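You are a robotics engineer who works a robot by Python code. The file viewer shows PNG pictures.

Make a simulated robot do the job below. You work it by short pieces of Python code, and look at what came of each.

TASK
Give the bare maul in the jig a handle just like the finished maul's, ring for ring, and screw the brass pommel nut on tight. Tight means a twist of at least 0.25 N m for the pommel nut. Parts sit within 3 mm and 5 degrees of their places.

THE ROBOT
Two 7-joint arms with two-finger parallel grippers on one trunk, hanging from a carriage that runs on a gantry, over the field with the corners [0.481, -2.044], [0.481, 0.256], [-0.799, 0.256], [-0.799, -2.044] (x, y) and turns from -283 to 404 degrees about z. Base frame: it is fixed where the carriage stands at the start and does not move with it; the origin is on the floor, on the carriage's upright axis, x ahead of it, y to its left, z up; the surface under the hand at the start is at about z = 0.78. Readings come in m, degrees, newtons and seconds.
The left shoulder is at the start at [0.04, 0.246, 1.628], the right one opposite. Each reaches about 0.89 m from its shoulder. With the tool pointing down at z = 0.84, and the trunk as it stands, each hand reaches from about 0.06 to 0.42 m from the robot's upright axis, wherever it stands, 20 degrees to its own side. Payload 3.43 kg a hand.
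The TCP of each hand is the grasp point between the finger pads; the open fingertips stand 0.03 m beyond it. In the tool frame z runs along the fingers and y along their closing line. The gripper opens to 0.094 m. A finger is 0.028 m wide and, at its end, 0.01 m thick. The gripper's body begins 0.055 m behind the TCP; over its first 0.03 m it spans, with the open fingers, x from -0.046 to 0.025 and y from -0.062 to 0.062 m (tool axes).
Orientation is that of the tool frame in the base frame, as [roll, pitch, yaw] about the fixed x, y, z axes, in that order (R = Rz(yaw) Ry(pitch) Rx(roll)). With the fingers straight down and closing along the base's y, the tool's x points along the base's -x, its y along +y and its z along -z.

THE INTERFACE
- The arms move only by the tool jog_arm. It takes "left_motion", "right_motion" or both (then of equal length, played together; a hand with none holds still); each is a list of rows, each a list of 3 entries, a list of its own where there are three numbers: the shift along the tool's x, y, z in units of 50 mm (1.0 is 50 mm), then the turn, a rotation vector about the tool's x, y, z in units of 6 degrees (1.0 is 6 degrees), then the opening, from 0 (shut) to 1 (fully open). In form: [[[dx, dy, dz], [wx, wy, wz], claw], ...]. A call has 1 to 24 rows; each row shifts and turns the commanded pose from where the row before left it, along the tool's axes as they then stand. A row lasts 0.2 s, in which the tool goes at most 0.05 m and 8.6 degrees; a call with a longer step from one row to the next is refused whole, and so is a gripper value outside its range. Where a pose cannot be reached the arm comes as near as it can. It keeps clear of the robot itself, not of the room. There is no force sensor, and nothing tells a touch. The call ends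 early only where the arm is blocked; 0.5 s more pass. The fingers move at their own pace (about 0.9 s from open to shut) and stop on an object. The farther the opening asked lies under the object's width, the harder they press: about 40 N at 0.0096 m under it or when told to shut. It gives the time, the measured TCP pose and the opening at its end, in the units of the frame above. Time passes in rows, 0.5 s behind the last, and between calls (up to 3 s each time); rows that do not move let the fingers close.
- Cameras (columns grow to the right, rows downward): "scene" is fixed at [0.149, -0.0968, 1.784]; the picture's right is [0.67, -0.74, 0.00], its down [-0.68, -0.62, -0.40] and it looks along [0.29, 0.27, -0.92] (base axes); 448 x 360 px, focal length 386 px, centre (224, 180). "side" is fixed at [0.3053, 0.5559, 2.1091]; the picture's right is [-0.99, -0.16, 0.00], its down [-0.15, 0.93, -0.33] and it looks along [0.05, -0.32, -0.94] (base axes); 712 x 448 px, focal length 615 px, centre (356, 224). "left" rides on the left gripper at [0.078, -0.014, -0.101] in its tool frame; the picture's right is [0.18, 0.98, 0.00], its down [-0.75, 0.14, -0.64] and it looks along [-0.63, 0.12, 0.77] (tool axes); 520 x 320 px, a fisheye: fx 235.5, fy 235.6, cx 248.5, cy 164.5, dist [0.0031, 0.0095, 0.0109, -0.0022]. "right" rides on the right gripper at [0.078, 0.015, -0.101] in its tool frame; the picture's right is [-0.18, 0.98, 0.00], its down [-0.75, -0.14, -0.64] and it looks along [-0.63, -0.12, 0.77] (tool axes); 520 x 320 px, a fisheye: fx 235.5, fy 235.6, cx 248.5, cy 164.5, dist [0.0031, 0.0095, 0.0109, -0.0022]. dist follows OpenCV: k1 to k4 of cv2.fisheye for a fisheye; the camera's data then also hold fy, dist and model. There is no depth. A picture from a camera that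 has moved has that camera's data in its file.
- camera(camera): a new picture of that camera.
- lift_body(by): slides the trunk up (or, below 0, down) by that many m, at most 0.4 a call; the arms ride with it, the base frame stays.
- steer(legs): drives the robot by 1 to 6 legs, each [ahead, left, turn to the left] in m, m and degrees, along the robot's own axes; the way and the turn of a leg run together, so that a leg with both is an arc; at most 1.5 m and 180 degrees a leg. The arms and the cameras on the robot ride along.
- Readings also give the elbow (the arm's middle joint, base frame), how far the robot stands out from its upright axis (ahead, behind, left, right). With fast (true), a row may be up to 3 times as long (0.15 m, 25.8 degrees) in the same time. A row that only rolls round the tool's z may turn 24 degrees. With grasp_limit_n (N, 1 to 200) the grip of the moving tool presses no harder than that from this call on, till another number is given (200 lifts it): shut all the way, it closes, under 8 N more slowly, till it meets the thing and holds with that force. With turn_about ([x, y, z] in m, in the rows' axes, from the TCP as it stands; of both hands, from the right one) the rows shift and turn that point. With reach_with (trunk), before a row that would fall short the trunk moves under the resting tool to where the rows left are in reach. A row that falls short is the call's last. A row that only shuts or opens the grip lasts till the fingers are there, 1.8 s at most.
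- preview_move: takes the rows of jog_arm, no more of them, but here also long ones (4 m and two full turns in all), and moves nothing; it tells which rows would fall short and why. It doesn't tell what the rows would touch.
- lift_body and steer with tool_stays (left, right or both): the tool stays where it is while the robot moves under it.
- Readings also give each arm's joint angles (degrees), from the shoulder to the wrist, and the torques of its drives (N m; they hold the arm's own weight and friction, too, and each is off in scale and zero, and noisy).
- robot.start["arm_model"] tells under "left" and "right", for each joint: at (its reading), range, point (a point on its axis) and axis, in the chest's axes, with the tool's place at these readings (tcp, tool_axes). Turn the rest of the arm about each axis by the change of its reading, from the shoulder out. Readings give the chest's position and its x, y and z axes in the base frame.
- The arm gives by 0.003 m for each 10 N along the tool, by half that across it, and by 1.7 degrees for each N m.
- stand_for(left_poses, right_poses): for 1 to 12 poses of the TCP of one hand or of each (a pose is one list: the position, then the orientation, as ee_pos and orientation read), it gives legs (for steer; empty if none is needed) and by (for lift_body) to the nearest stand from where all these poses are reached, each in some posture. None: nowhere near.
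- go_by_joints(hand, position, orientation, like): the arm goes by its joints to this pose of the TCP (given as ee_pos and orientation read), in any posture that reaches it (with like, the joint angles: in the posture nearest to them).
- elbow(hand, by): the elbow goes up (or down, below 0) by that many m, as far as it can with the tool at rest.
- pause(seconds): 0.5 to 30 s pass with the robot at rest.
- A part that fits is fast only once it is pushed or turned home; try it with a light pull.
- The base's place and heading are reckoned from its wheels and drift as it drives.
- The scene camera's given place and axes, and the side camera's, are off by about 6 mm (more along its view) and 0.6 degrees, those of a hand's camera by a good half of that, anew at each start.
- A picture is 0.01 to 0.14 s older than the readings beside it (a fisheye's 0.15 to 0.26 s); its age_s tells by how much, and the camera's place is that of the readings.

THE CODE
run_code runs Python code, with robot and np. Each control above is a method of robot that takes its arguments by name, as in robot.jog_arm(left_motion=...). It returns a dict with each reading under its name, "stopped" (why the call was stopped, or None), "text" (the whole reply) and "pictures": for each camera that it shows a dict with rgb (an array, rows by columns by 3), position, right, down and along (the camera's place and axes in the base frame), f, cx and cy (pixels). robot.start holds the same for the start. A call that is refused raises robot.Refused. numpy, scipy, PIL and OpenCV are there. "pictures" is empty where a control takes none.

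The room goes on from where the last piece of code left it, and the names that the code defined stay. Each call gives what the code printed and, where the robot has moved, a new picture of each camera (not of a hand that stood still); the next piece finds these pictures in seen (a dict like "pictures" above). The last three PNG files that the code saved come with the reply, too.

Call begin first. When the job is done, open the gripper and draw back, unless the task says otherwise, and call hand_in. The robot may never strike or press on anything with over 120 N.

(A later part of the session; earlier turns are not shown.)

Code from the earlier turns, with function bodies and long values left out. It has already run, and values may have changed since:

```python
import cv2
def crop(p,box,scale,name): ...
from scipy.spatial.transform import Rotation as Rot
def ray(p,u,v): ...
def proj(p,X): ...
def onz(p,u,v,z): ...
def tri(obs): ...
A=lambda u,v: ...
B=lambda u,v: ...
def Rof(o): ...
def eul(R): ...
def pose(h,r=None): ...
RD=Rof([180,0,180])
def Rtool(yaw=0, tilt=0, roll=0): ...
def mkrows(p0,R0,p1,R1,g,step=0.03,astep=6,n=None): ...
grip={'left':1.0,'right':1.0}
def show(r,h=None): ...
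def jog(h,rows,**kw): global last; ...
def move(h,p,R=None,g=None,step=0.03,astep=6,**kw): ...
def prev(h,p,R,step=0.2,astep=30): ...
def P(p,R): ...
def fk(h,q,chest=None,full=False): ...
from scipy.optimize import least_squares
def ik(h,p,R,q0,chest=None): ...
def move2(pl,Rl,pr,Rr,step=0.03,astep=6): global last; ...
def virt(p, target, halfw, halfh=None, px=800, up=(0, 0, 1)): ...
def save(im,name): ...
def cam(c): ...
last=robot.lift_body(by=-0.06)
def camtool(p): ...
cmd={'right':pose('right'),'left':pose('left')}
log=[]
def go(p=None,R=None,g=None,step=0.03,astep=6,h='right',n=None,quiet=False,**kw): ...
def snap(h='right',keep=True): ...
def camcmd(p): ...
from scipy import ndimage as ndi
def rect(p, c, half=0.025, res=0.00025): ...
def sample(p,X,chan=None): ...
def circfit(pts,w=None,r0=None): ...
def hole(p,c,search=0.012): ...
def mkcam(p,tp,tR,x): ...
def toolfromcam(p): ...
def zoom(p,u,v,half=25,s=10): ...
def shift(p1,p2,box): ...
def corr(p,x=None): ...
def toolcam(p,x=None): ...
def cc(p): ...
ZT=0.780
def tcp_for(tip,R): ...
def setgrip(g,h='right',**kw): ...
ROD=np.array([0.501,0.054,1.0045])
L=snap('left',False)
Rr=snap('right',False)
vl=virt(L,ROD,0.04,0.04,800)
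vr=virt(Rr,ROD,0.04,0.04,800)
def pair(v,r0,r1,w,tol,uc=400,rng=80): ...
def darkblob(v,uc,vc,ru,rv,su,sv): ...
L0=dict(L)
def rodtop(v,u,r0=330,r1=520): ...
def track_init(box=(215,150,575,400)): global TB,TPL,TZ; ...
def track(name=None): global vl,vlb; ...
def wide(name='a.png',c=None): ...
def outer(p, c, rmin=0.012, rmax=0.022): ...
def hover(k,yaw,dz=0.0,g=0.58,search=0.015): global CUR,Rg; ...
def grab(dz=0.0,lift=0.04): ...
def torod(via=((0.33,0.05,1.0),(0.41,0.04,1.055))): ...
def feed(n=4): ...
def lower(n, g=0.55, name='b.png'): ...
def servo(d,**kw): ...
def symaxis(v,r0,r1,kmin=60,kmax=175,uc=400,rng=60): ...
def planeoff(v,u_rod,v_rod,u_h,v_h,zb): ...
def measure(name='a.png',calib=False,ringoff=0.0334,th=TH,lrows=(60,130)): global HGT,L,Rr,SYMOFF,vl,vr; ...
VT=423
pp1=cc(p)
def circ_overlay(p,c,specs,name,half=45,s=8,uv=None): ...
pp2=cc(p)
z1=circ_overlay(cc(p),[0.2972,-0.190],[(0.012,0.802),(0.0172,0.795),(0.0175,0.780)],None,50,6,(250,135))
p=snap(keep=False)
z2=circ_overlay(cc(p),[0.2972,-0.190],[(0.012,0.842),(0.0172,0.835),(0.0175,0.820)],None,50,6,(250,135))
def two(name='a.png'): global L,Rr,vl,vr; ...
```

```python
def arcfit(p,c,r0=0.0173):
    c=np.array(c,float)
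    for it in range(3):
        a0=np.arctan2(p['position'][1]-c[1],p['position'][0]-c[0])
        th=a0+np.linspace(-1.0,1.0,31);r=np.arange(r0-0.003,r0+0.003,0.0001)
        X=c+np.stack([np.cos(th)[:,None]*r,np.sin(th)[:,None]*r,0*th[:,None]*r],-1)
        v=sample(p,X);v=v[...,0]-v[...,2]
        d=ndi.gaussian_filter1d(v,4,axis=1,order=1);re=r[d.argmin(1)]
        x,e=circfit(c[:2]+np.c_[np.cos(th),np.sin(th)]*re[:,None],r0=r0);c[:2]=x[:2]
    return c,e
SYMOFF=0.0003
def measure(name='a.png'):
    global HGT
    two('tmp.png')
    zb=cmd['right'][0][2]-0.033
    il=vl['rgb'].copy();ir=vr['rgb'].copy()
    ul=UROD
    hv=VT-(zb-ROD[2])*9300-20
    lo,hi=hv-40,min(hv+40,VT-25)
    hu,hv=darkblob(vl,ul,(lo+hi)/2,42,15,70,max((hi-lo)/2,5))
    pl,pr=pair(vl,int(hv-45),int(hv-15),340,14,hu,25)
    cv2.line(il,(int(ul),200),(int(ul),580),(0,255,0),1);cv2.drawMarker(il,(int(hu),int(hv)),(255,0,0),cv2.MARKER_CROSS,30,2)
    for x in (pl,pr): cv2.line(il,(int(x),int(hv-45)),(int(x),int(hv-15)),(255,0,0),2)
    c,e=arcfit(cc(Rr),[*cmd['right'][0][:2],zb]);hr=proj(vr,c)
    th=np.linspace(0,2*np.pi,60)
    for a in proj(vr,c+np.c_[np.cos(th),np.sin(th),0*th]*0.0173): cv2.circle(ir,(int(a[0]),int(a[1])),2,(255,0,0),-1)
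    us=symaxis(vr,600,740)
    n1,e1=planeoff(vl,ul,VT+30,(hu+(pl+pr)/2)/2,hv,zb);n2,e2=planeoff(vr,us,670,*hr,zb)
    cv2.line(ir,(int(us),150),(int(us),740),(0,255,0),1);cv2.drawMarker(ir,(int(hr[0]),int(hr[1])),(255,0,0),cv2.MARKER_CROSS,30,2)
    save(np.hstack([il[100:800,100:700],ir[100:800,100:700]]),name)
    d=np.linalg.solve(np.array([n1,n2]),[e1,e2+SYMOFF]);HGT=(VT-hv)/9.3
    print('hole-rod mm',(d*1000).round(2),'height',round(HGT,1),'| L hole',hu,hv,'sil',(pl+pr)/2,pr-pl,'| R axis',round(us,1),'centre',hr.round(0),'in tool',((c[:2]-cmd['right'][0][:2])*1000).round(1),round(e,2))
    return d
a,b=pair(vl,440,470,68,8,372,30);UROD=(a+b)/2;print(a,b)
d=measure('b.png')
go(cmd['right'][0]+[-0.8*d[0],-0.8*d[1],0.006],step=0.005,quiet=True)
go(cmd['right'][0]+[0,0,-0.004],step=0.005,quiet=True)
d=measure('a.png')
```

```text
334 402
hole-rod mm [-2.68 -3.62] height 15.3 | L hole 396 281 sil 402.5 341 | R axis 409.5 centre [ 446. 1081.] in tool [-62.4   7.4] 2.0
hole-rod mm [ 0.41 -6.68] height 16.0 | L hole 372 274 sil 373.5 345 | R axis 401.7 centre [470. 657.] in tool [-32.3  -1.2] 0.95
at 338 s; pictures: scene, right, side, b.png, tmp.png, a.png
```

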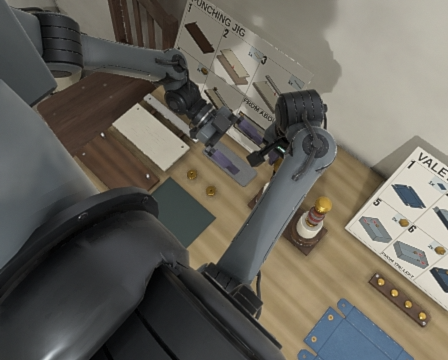

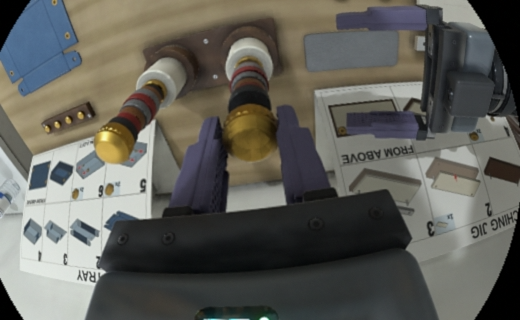

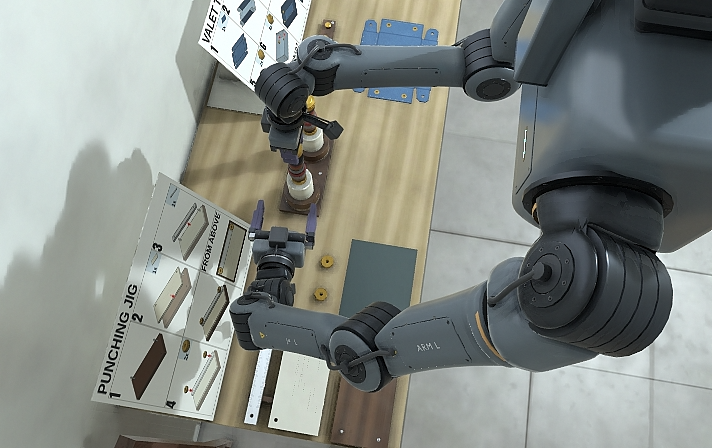

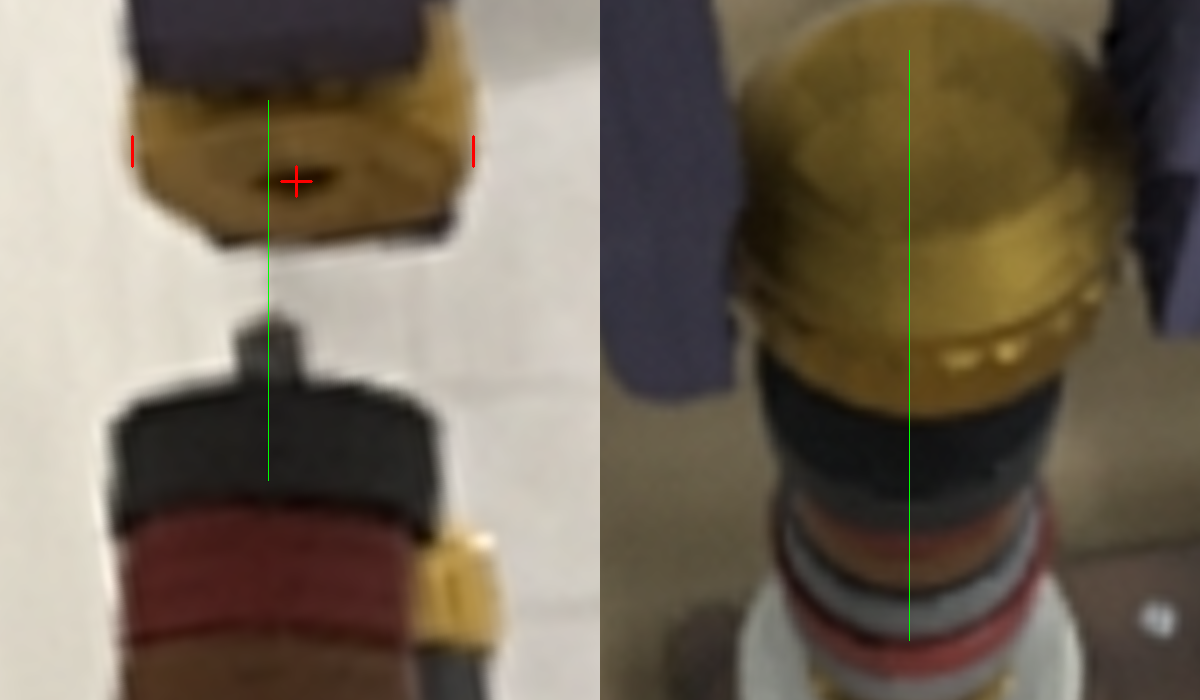

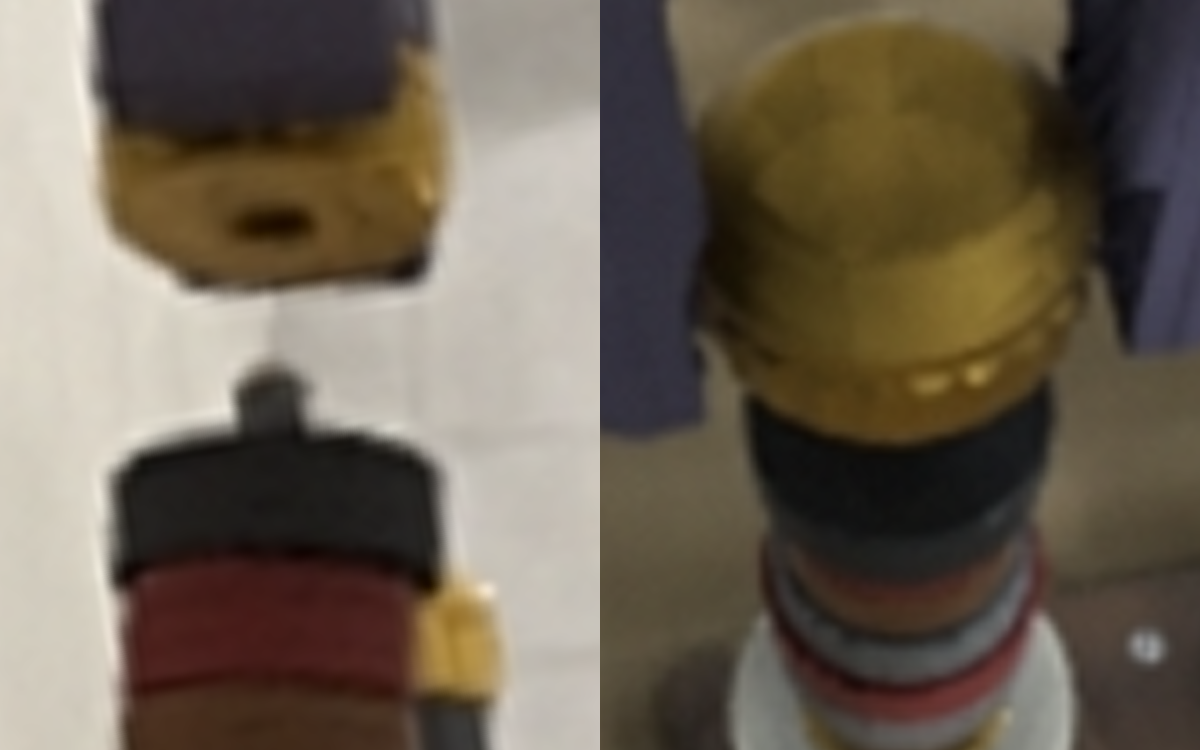

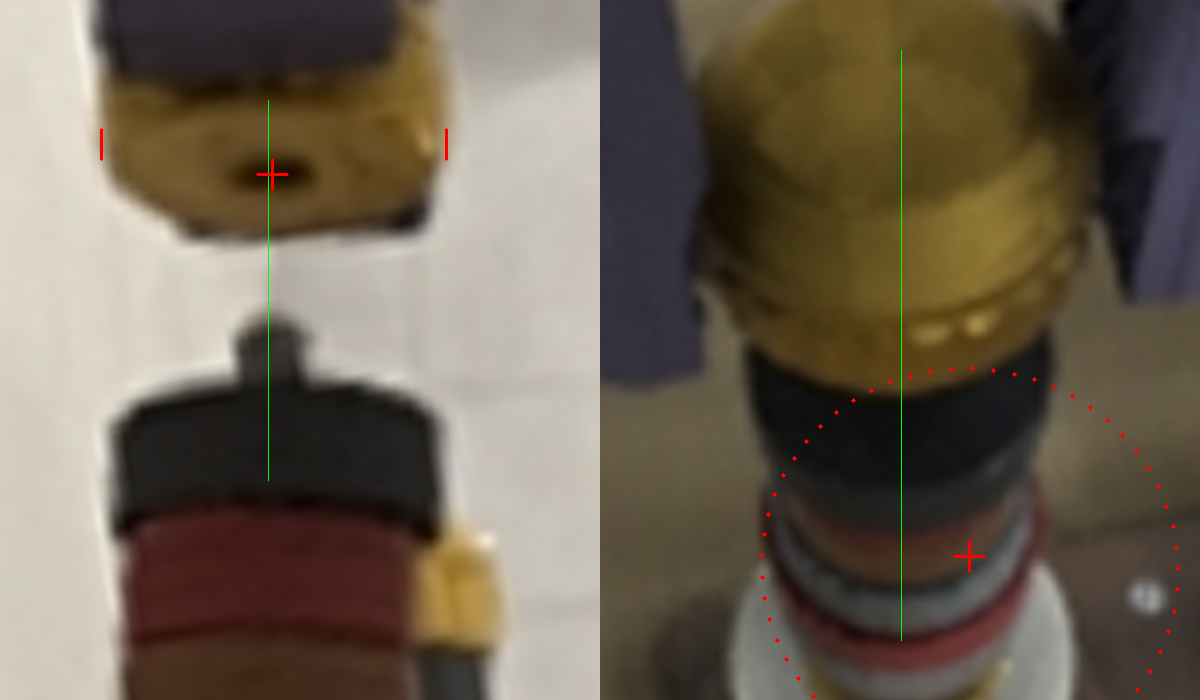

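```python
def arcfit(p,c,r0=0.0173):
    c=np.array(c,float)
    for it in range(3):
        a0=np.arctan2(p['position'][1]-c[1],p['position'][0]-c[0])
        th=a0+np.linspace(-1.0,1.0,31);r=np.arange(r0-0.003,r0+0.003,0.0001)
        X=c+np.stack([np.cos(th)[:,None]*r,np.sin(th)[:,None]*r,0*th[:,None]*r],-1)
        v=sample(p,X);v=v[...,0]-v[...,2]
        d=ndi.gaussian_filter1d(v,4,axis=1,order=1);re=r[d.argmin(1)]
        pts=c[:2]+np.c_[np.cos(th),np.sin(th)]*re[:,None]
        s=least_squares(lambda x:(np.hypot(*(pts-x).T)-r0)*1000,c[:2],loss='cauchy',f_scale=0.25,x_scale=1e-3)
        c[:2]=s.x
    return c,np.median(np.abs(s.fun))
d=measure('a.png')
a,b=pair(vl,440,470,68,8,372,30);print(a,b)
```

```text
hole-rod mm [-0.57  0.92] height 16.0 | L hole 373 274 sil 373.5 345 | R axis 401.7 centre [391. 321.] in tool [ 0.7 -0.5] 0.09
335 404
at 338 s; pictures: tmp.png, a.png
```

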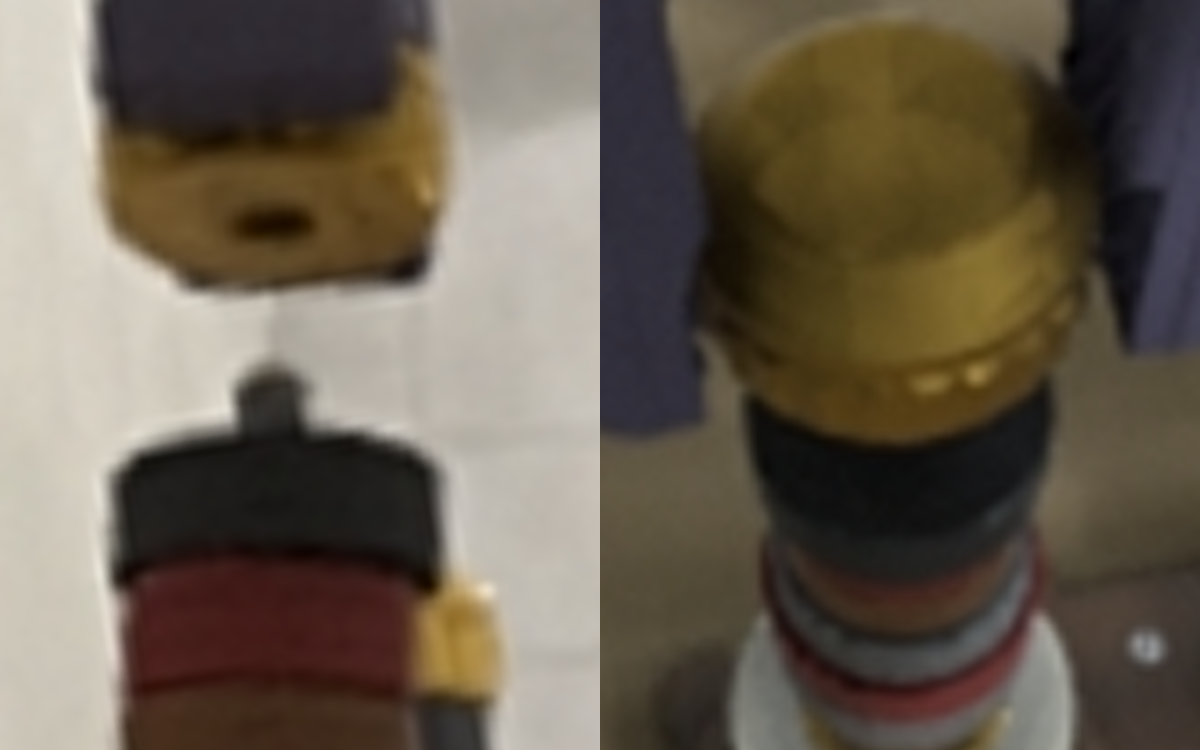

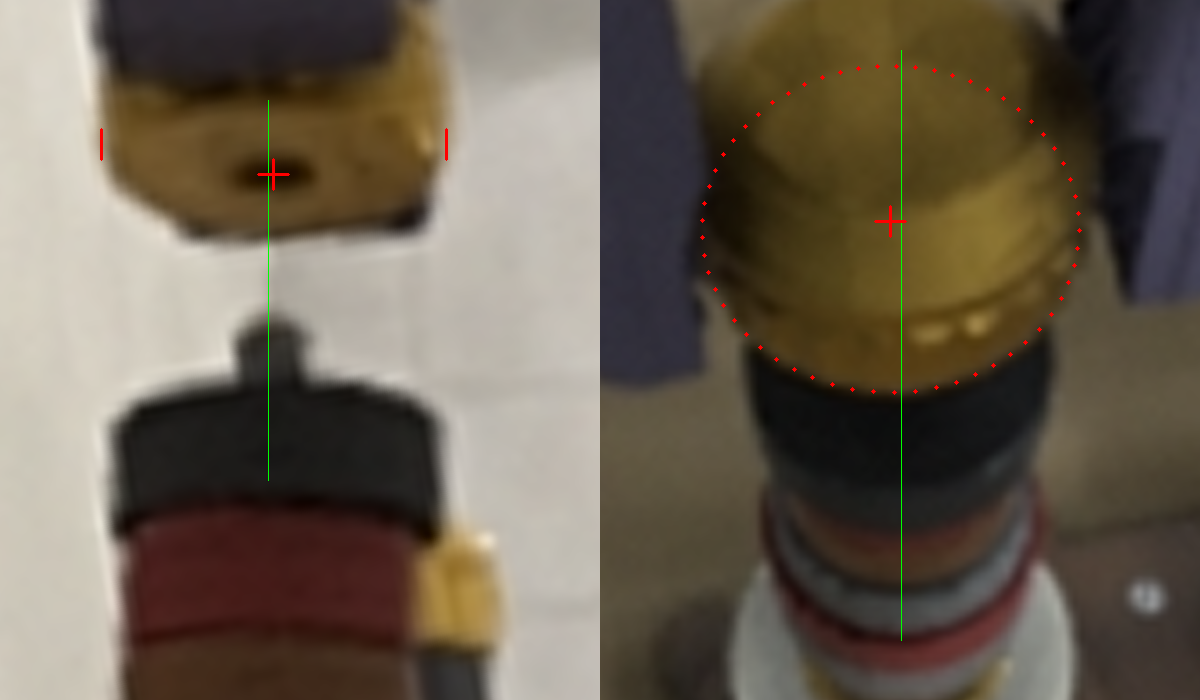

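```python
UROD=370.
def roll(deg,dz=0.0,per=12.0,g=None,**kw):
    # positive = clockwise seen from above; pure roll rows when dz==0
    p0,R0=cmd['right'];g=grip['right'] if g is None else g
    if dz!=0: per=min(per,8.4)
    n=int(np.ceil(abs(deg)/per))
    rows=[[[0,0,-dz/n/0.05],[0,0,deg/n/6],float(g)] for i in range(n)]
    r=jog('right',rows,**kw)
    R=R0@Rot.from_euler('z',deg,degrees=True).as_matrix();p=p0+[0,0,dz]
    cmd['right']=(p,R);pm,Rm=pose('right')
    e=(pm-p)*1000;ea=np.degrees(Rot.from_matrix(Rm@R.T).as_rotvec());log.append((p,R,e,ea))
    print('yaw %.0f'%yawof(R),'z %.4f'%p[2],'err',e.round(1),ea.round(1),'gap',r['right_finger_gap'],'q',r['right_joint angles'],'tq',r['right_joint torques'])
    if 'out of reach' in r['text'] or r['stopped']: print(r['text']);raise RuntimeError('short')
    return r
def yawof(R): return np.degrees(np.arctan2(-R[1,0],-R[0,0]))
def lview():
    L=snap('left',False)
    for k in ('position','right','down','along'): L[k]=L0[k]
    return virt(L,ROD,0.04,0.04,800)
ims=[]
for a in (45,45,-45,-45,-45,45):
    roll(a);v=lview();print('    hole',darkblob(v,372,275,42,15,60,40));ims.append(v['rgb'][100:600:2,100:700:2])
save(np.vstack([np.hstack(ims[:3]),np.hstack(ims[3:])]),'a.png')
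```

```text
yaw -45 z 1.0530 err [ 1.7 -0.9 -0.5] [ 0.1 -0.4 -0.3] gap 0.0346 q [4.0, -3.5, -15.0, 91.6, -21.1, -96.4, 81.4] tq [11.64, -2.94, -1.53, 9.83, -0.03, 0.14, -0.04]
    hole (np.int64(352), np.int64(278))
yaw -90 z 1.0530 err [1.4 0.9 1.5] [ 0.1 -0.3 -0.4] gap 0.0346 q [4.2, -1.5, -21.3, 92.2, 0.9, -96.4, 110.8] tq [12.18, -3.15, 0.49, 10.75, 0.15, 0.07, 0.07]
    hole (np.int64(363), np.int64(283))
yaw -45 z 1.0530 err [2.4 1.9 0.7] [ 0.1 -0.6 -0.5] gap 0.0346 q [4.3, -4.0, -13.8, 91.3, -25.6, -96.6, 84.9] tq [12.12, -3.95, -0.59, 8.9, 0.2, -0.11, -0.01]
    hole (np.int64(351), np.int64(275))
yaw -0 z 1.0530 err [2.3 2.3 0.4] [-0.  -0.3 -0.1] gap 0.0346 q [5.8, -6.1, -9.0, 88.9, -43.8, -97.4, 53.3] tq [12.51, -2.63, -0.95, 8.9, 0.07, 0.16, 0.04]
    hole (np.int64(353), np.int64(273))
yaw 45 z 1.0530 err [-0.  -0.1  1. ] [-0.1 -0.2 -0.1] gap 0.0346 q [8.8, -9.0, -2.8, 84.6, -66.3, -99.3, 25.2] tq [13.46, -3.87, -1.83, 7.75, 0.03, 0.02, 0.12]
    hole (np.int64(363), np.int64(271))
yaw -0 z 1.0530 err [ 0.4  1.1 -0.6] [-0.  -0.2 -0.4] gap 0.0346 q [5.8, -6.0, -9.0, 88.7, -44.4, -97.3, 54.1] tq [12.75, -3.74, -1.41, 8.34, 0.1, 0.01, 0.02]
    hole (np.int64(361), np.int64(276))
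at 345 s; pictures: scene, side, a.png
```

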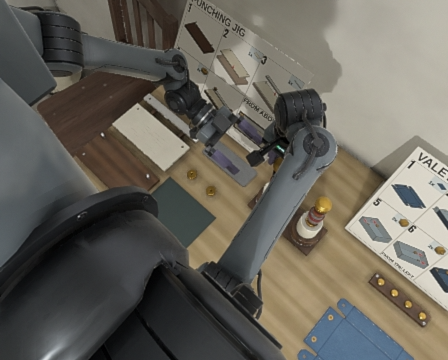

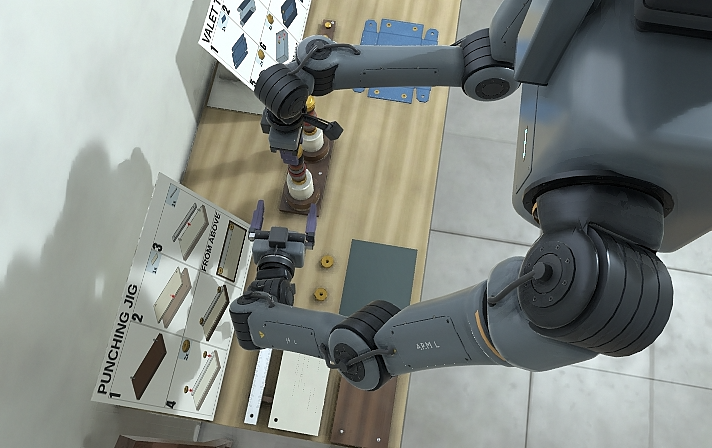

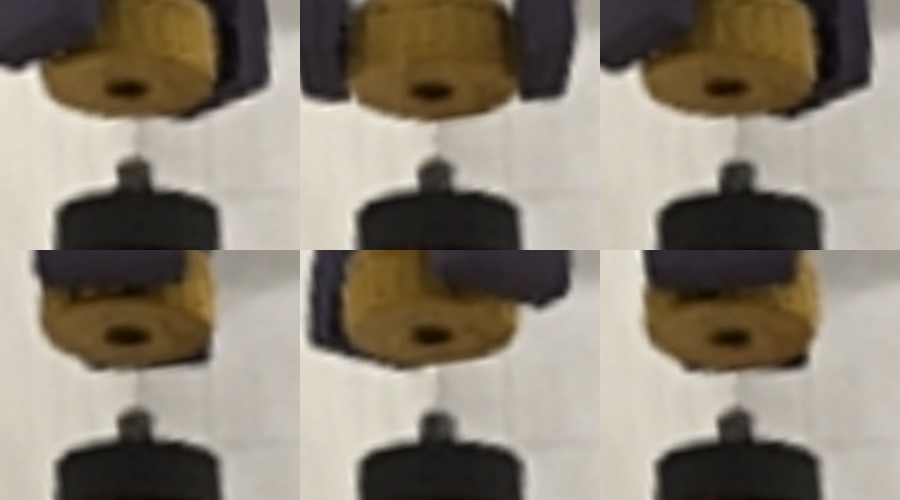

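```python
d=measure('a.png')
d,ok=servo(d)
print(ok,cmd['right'][0])
if ok:
    track_init((200,150,560,390))
    for i in range(6):
        go(cmd['right'][0]+[0,0,-0.002],step=0.002,quiet=True)
        if track('b.png')>2.2: break
print(cmd['right'][0])
```

```text
hole-rod mm [0.67 2.48] height 15.8 | L hole 361 276 sil 361.5 343 | R axis 414.6 centre [392. 321.] in tool [ 0.7 -0.6] 0.06
hole-rod mm [-0.09  0.21] height 11.9 | L hole 372 312 sil 370.5 343 | R axis 407.6 centre [406. 340.] in tool [ 0.6 -0.4] 0.1
hole-rod mm [ 0.52 -0.58] height 8.1 | L hole 367 348 sil 365.0 344 | R axis 403.1 centre [407. 358.] in tool [ 0.6 -0.3] 0.01
hole-rod mm [0.66 0.51] height 7.4 | L hole 363 354 sil 363.5 345 | R axis 409.5 centre [404. 379.] in tool [ 0.6 -0.4] 0.09
hole-rod mm [0.83 0.43] height 4.1 | L hole 361 385 sil 362.0 354 | R axis 411.7 centre [408. 400.] in tool [ 0.6 -0.3] 0.09
True [0.4995 0.0537 1.039 ]
sunk 4.0 of 2.0 mm, dx -1.0, score 0.98 tq [12.55, -3.36, -0.51, 8.96, 0.05, 0.04, 0.14]
sunk 5.3 of 4.0 mm, dx -0.8, score 0.99 tq [13.08, -2.99, 0.55, 9.15, 0.14, 0.12, 0.02]
sunk 8.8 of 6.0 mm, dx -0.6, score 0.97 tq [12.86, -3.33, -0.22, 9.09, 0.01, -0.13, -0.08]
sunk 9.4 of 8.0 mm, dx 0.2, score 0.97 tq [12.77, -2.86, 0.39, 9.17, 0.1, -0.03, 0.02]
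sunk 10.8 of 10.0 mm, dx -0.3, score 0.97 tq [11.86, -2.73, -0.26, 7.99, 0.17, 0.03, -0.03]
sunk 10.8 of 12.0 mm, dx -0.3, score 0.97 tq [9.46, -2.03, -0.02, 7.24, 0.13, 0.16, -0.01]
[0.4995 0.0537 1.027 ]
at 351 s; pictures: scene, right, side, tmp.png, a.png, b.png
```

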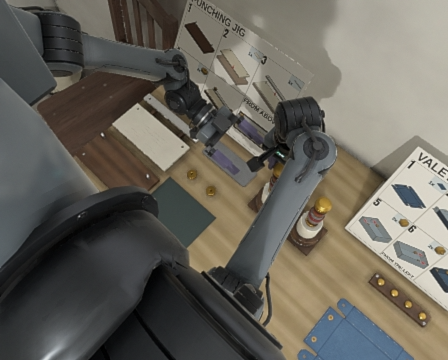

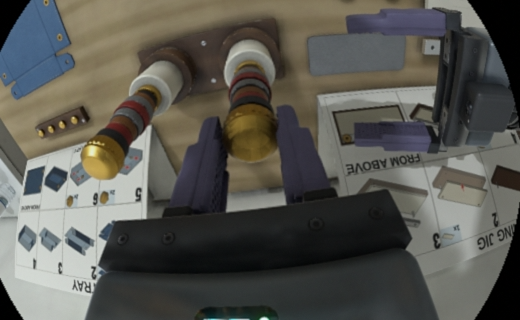

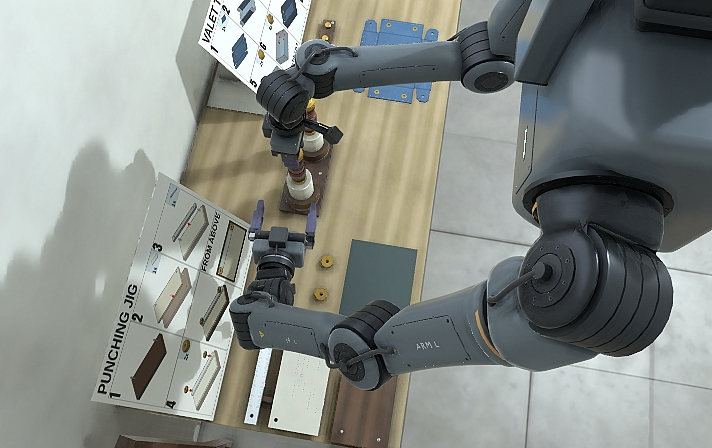

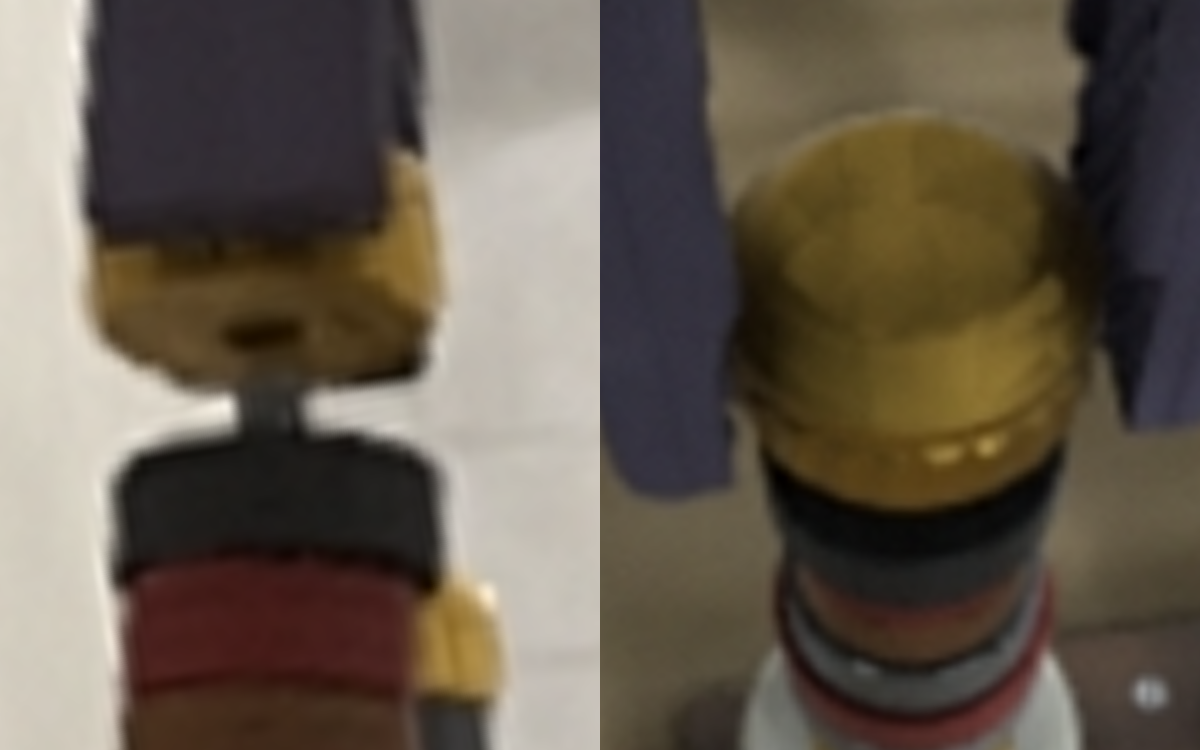

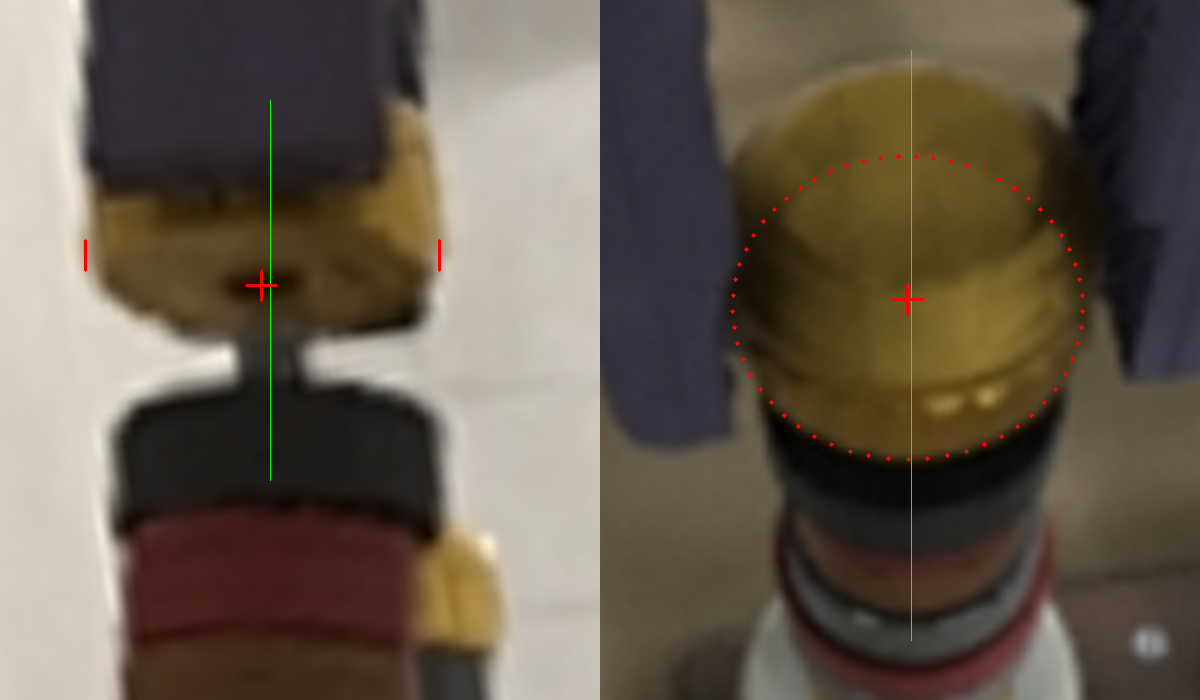

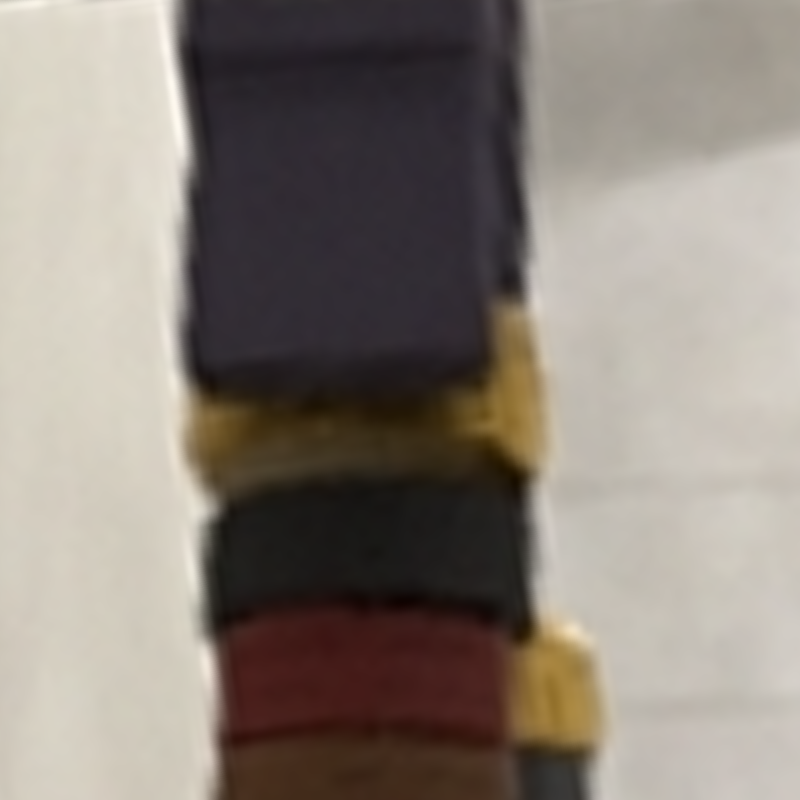

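```python
def strip(ims,name='a.png',cols=3):
    while len(ims)%cols: ims.append(np.zeros_like(ims[0]))
    save(np.vstack([np.hstack(ims[i:i+cols]) for i in range(0,len(ims),cols)]),name)
def lcrop():
    v=lview();im=v['rgb'][230:680,170:570].copy()
    for y in range(0,450,50): cv2.line(im,(0,y),(12,y),(255,0,0),1)
    return im
ims=[lcrop()]
for i in range(4):
    roll(45,per=9);ims.append(lcrop())
    if abs(last['right_joint torques'][6])>0.4: break
strip(ims)
```

```text
yaw -45 z 1.0270 err [ 4.1 -0.3  4.2] [ 0.2 -0.2  0. ] gap 0.0343 q [4.4, -2.4, -16.0, 88.0, -20.3, -92.9, 81.5] tq [9.56, -2.2, 0.98, 6.87, 0.22, 0.19, 0.09]
yaw -90 z 1.0270 err [2.  0.1 3.6] [-0.1 -0.2  0. ] gap 0.0343 q [4.0, -1.4, -21.4, 88.8, 2.6, -92.9, 108.9] tq [8.33, -2.45, 0.9, 7.69, 0.25, 0.45, 0.14]
yaw -135 z 1.0270 err [ 2.3 -0.4  3.4] [ 0.4 -0.4  0.1] gap 0.0343 q [5.0, -1.4, -26.0, 87.8, 25.3, -92.6, 135.7] tq [8.86, -2.15, 0.96, 6.94, 0.13, 0.47, -0.05]
yaw 180 z 1.0270 err [1.3 0.9 3. ] [ 0.2 -0.5 -0.2] gap 0.0344 q [8.9, -2.7, -31.9, 83.0, 57.0, -92.8, 155.2] tq [9.8, -3.28, 0.13, 6.58, 0.1, -0.02, 0.06]
at 357 s; pictures: scene, right, side, a.png
```

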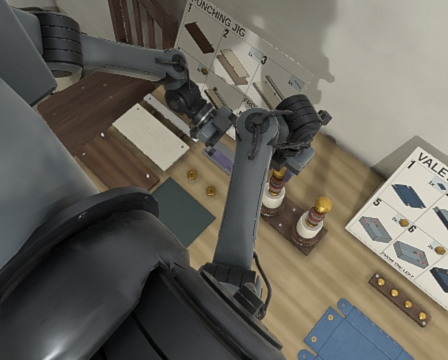

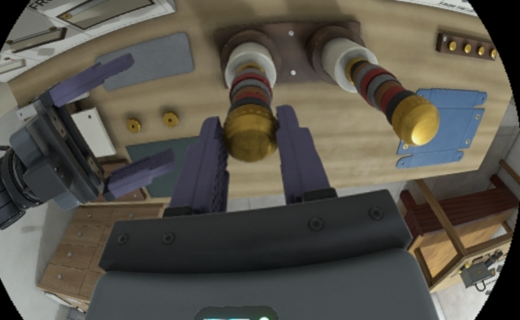

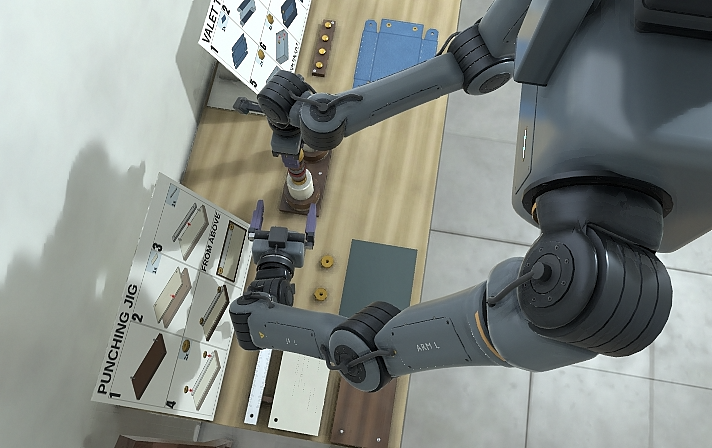

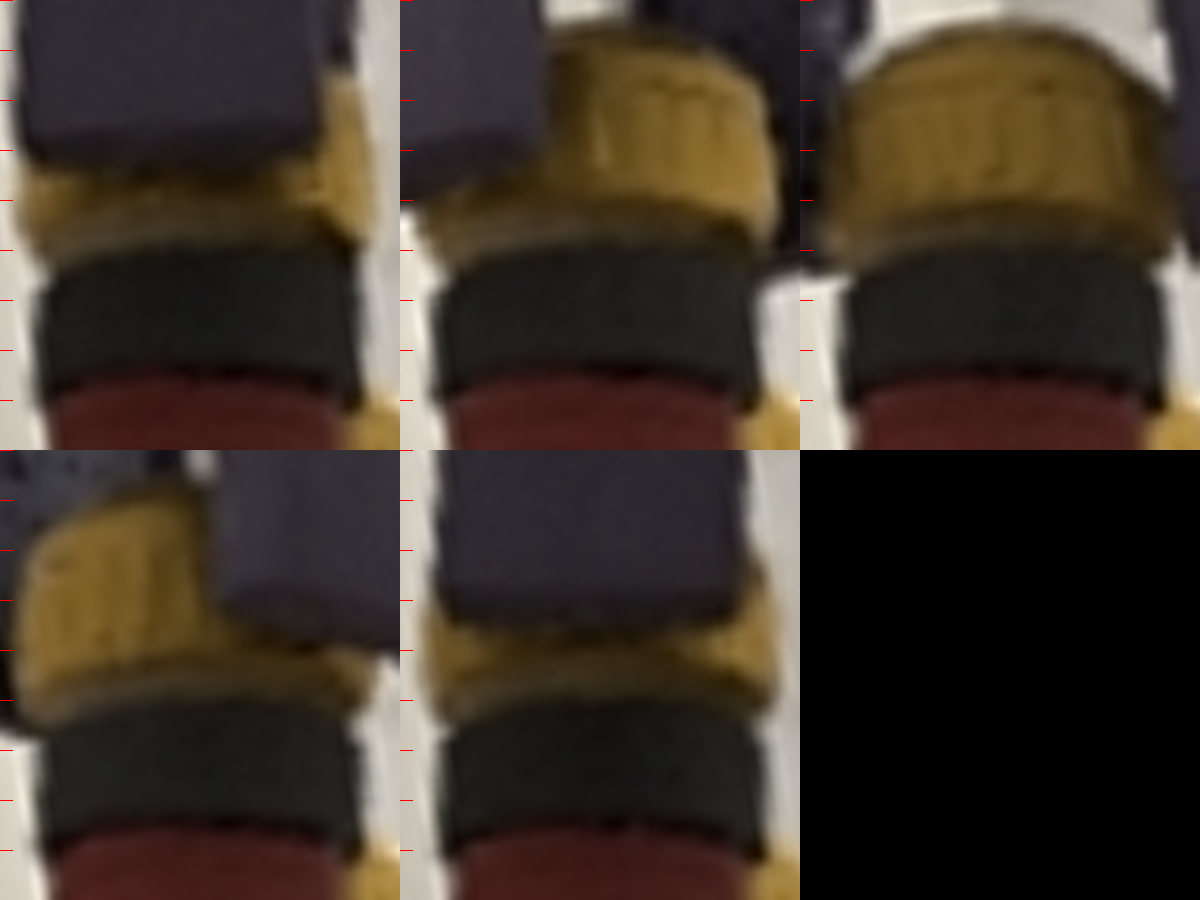

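```python
def pomrow(v=None):
    v=v or lview()
    g=v['rgb'][:,345:395].astype(np.float32).mean(1)
    y=ndi.gaussian_filter1d(g[:,2],3,order=1)
    top=200+y[200:340].argmin()
    w=ndi.gaussian_filter1d(g[:,0]-g[:,1],3,order=1)
    red=560+w[560:650].argmax()
    return top,red,(red-top)/9.9
ZG=1.030
hist=[]
def rewind():
    go([*cmd['right'][0][:2],ZG],quiet=True)
    setgrip(0.56)
    roll(-90,per=20);v=lview();m=pomrow(v);hist.append(m);print('   pommel top row, red row, mm',m)
    im=lcrop();cv2.line(im,(170,int(m[0]-230)),(230,int(m[0]-230)),(0,255,0),1)
    roll(-90,per=20)
    return im
def stroke(press=0.002):
    setgrip(0.0)
    go([*cmd['right'][0][:2],ZG-press],quiet=True)
    for i in range(4):
        roll(45,per=9)
        if abs(last['right_joint torques'][6])>0.35: return False
    return True
ims=[]
for k in range(2):
    ims.append(rewind())
    if not stroke(0.0025): break
else: ims.append(rewind())
strip(ims)
```

```text
gap 0.0523
yaw -90 z 1.0300 err [0.7 0.8 0.6] [-0.2 -0.2  0. ] gap 0.0523 q [4.7, -0.9, -25.2, 88.4, 17.4, -93.2, 97.7] tq [10.3, -3.26, 0.28, 9.73, 0.08, 0.06, -0.04]
   pommel top row, red row, mm (np.int64(251), np.int64(608), np.float64(36.06060606060606))
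yaw -0 z 1.0300 err [ 1.7 -1.   0.6] [ 0.4 -0.2  0. ] gap 0.0523 q [4.2, -2.7, -15.1, 88.3, -22.6, -92.9, 37.9] tq [11.48, -2.87, -0.28, 8.65, 0.19, -0.12, 0.02]
gap 0.0345
yaw -45 z 1.0275 err [ 2.9 -0.2  3.5] [ 0.1 -0.1  0. ] gap 0.0345 q [3.9, -1.5, -20.5, 89.0, -0.3, -93.0, 65.9] tq [9.63, -2.06, 0.05, 7.97, 0.31, 0.15, -0.03]
yaw -90 z 1.0275 err [2.7 2.  3.5] [ 0.3 -0.1 -0.1] gap 0.0344 q [4.9, -1.3, -25.5, 88.1, 21.8, -93.0, 93.8] tq [9.92, -2.05, -0.29, 7.23, 0.18, -0.14, 0.02]
yaw -135 z 1.0275 err [3.1 1.9 3.3] [ 0.1 -0.3 -0.1] gap 0.0344 q [6.4, -1.5, -28.9, 86.2, 38.1, -92.9, 125.9] tq [9.78, -3.63, 0.44, 7.38, 0.04, 0.14, 0.02]
yaw 180 z 1.0275 err [2.9 1.9 3.5] [ 0.1 -0.4  0. ] gap 0.0344 q [9.5, -3.2, -32.1, 81.9, 60.8, -92.5, 151.4] tq [10.34, -4.23, 0.33, 5.98, 0.03, 0.33, 0.05]
gap 0.0522
yaw -90 z 1.0300 err [ 1.  -1.4 -0.1] [-0.  -0.2  0. ] gap 0.0522 q [4.8, -1.1, -25.5, 88.2, 21.0, -93.0, 94.5] tq [11.12, -2.71, -0.08, 8.64, 0.17, -0.11, 0.0]
   pommel top row, red row, mm (np.int64(262), np.int64(610), np.float64(35.15151515151515))
yaw -0 z 1.0300 err [ 1.1 -1.8 -0.3] [ 0.1 -0.4  0.1] gap 0.0522 q [4.2, -2.2, -16.3, 88.4, -19.2, -92.8, 35.5] tq [11.24, -2.95, 0.62, 8.58, 0.09, -0.04, 0.09]
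gap 0.0343
yaw -45 z 1.0275 err [2.6 0.7 2.7] [ 0.1 -0.1  0. ] gap 0.0344 q [4.0, -1.5, -21.2, 88.8, 2.9, -92.9, 63.4] tq [9.53, -2.13, 0.26, 7.5, 0.3, 0.36, 0.06]
yaw -90 z 1.0275 err [2.9 0.1 2.4] [-0.   0.  -0.1] gap 0.0344 q [5.4, -1.4, -26.2, 87.3, 25.0, -93.1, 91.3] tq [9.96, -3.25, 0.95, 7.43, 0.15, 0.43, 0.04]
yaw -135 z 1.0275 err [ 2.7 -0.1  2.4] [ 0.2 -0.2  0.2] gap 0.0344 q [7.4, -2.1, -30.2, 84.8, 47.2, -92.8, 118.0] tq [10.5, -3.35, 0.3, 7.11, 0.26, 0.25, 0.05]
yaw 180 z 1.0275 err [2.8 0.3 2.3] [-0.  -0.5 -0.1] gap 0.0344 q [10.8, -4.4, -32.7, 79.6, 70.0, -92.0, 143.0] tq [9.82, -3.51, 0.63, 5.67, 0.08, 0.1, 0.05]
gap 0.0533
yaw -90 z 1.0300 err [ 2.8 -0.6 -0.6] [-0.1 -0.4  0. ] gap 0.0533 q [5.7, -1.1, -27.5, 87.1, 29.7, -92.9, 87.8] tq [11.41, -4.22, 0.63, 9.06, 0.14, -0.07, -0.07]
   pommel top row, red row, mm (np.int64(264), np.int64(607), np.float64(34.64646464646464))
yaw -0 z 1.0300 err [1.4 0.9 0.4] [-0.  -0.4 -0.1] gap 0.0533 q [3.8, -1.7, -18.5, 89.0, -11.0, -92.8, 29.5] tq [11.37, -3.51, 0.22, 8.25, 0.18, -0.03, 0.13]
at 383 s; pictures: scene, right, side, a.png
```

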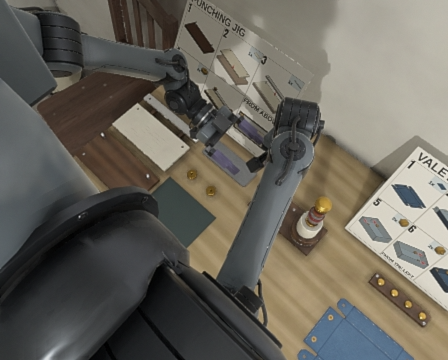

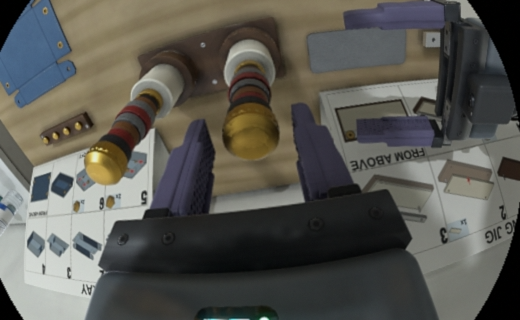

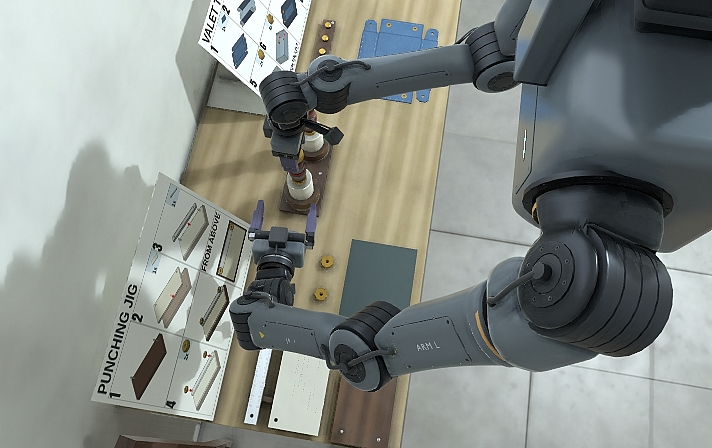

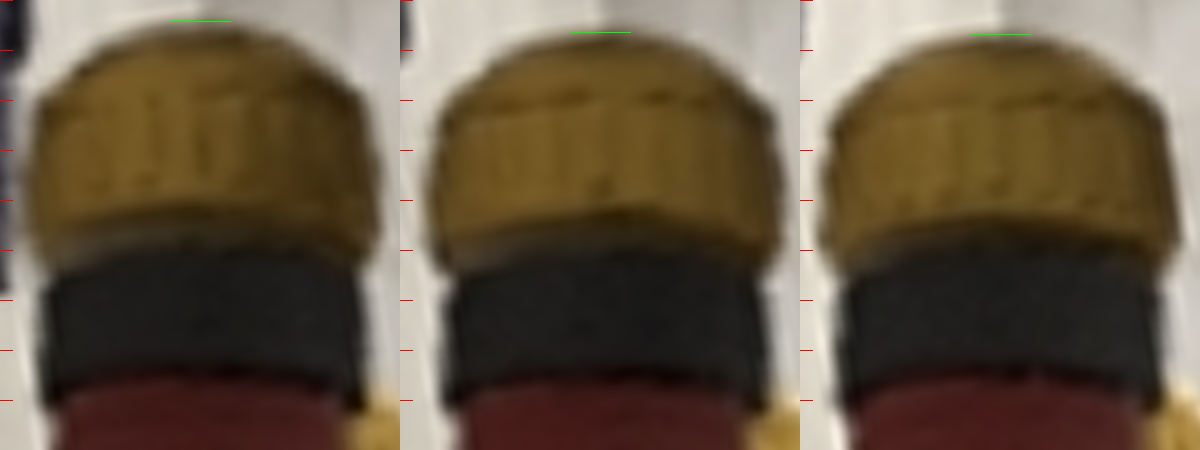

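```python
import io,contextlib
def qroll(deg,**kw):
    b=io.StringIO()
    try:
        with contextlib.redirect_stdout(b): r=roll(deg,**kw)
    except Exception:
        print(b.getvalue());raise
    return r
def stroke(press=0.001,step=20,lim=0.3):
    setgrip(0.0)
    go([*cmd['right'][0][:2],ZG-press],quiet=True)
    tq=[]
    for i in range(int(180/step)):
        r=qroll(step,per=7);tq.append(r['right_joint torques'][6])
        if abs(tq[-1])>lim: print('tq7',tq,'yaw',round(yawof(cmd['right'][1])));return False
    print('tq7',tq,'err',log[-1][2].round(1),'q',r['right_joint angles'])
    return True
ims=[]
ZG=1.0287
for k in range(3):
    if not stroke(): break
    ZG-=0.0007
    ims.append(rewind())
if ims: strip(ims)
```

```text
gap 0.0341
tq7 [0.07, 0.09, -0.06, 0.03, -0.07, 0.08, 0.01, 0.08, 0.07] err [ 2.  -0.2  2.1] q [10.8, -4.6, -32.3, 79.6, 70.4, -91.8, 142.0]
gap 0.0531
yaw -90 z 1.0280 err [ 1.9 -0.8  0.2] [ 0.2 -0.5 -0.1] gap 0.0531 q [5.4, -1.3, -27.3, 87.1, 29.9, -92.3, 87.4] tq [10.59, -3.71, 0.34, 8.95, 0.16, 0.11, 0.03]
   pommel top row, red row, mm (np.int64(275), np.int64(608), np.float64(33.63636363636363))
yaw -0 z 1.0280 err [2.6 1.  2.3] [ 0.3 -0.1 -0.1] gap 0.0531 q [3.9, -2.1, -17.8, 88.5, -11.1, -92.6, 29.0] tq [11.02, -3.57, -0.56, 8.19, -0.07, -0.08, -0.07]
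gap 0.034
tq7 [0.1, 0.01, 0.0, 0.03, 0.11, 0.13, -0.04, 0.02, 0.06] err [ 2.4  0.4 -0.1] q [10.7, -4.4, -32.5, 79.6, 69.1, -92.0, 144.2]
gap 0.053
yaw -90 z 1.0273 err [ 2.7  0.4 -0.8] [-0.2 -0.2  0. ] gap 0.053 q [5.6, -1.0, -27.4, 86.9, 28.4, -92.6, 89.1] tq [10.84, -3.29, 0.01, 8.99, -0.01, 0.07, -0.09]
   pommel top row, red row, mm (np.int64(278), np.int64(609), np.float64(33.43434343434343))
yaw -0 z 1.0273 err [ 0.8 -0.2 -0.8] [-0.2 -0.2 -0.3] gap 0.053 q [3.9, -1.6, -18.3, 88.5, -12.3, -92.5, 31.0] tq [10.84, -3.56, 0.22, 8.46, 0.1, -0.04, 0.08]
gap 0.034
tq7 [0.1, 0.05, 0.07, 0.09, 0.14, 0.07, 0.15, 0.11, 0.01] err [ 2.2 -0.3 -0. ] q [11.1, -5.4, -31.7, 78.4, 71.1, -91.2, 141.6]
gap 0.0529
yaw -90 z 1.0266 err [ 1.6  0.3 -0.2] [-0.1 -0.4 -0.2] gap 0.0529 q [5.7, -1.3, -27.6, 86.6, 30.5, -92.3, 87.4] tq [10.66, -2.98, 0.18, 8.91, 0.12, 0.04, -0.07]
   pommel top row, red row, mm (np.int64(286), np.int64(608), np.float64(32.525252525252526))
yaw -0 z 1.0266 err [ 2.6  0.6 -0.9] [ 0.1 -0.4 -0.3] gap 0.0529 q [3.9, -1.6, -18.4, 88.3, -10.7, -92.0, 29.4] tq [11.56, -4.2, 0.49, 8.46, 0.19, -0.09, 0.02]
at 425 s; pictures: scene, right, side, a.png
```

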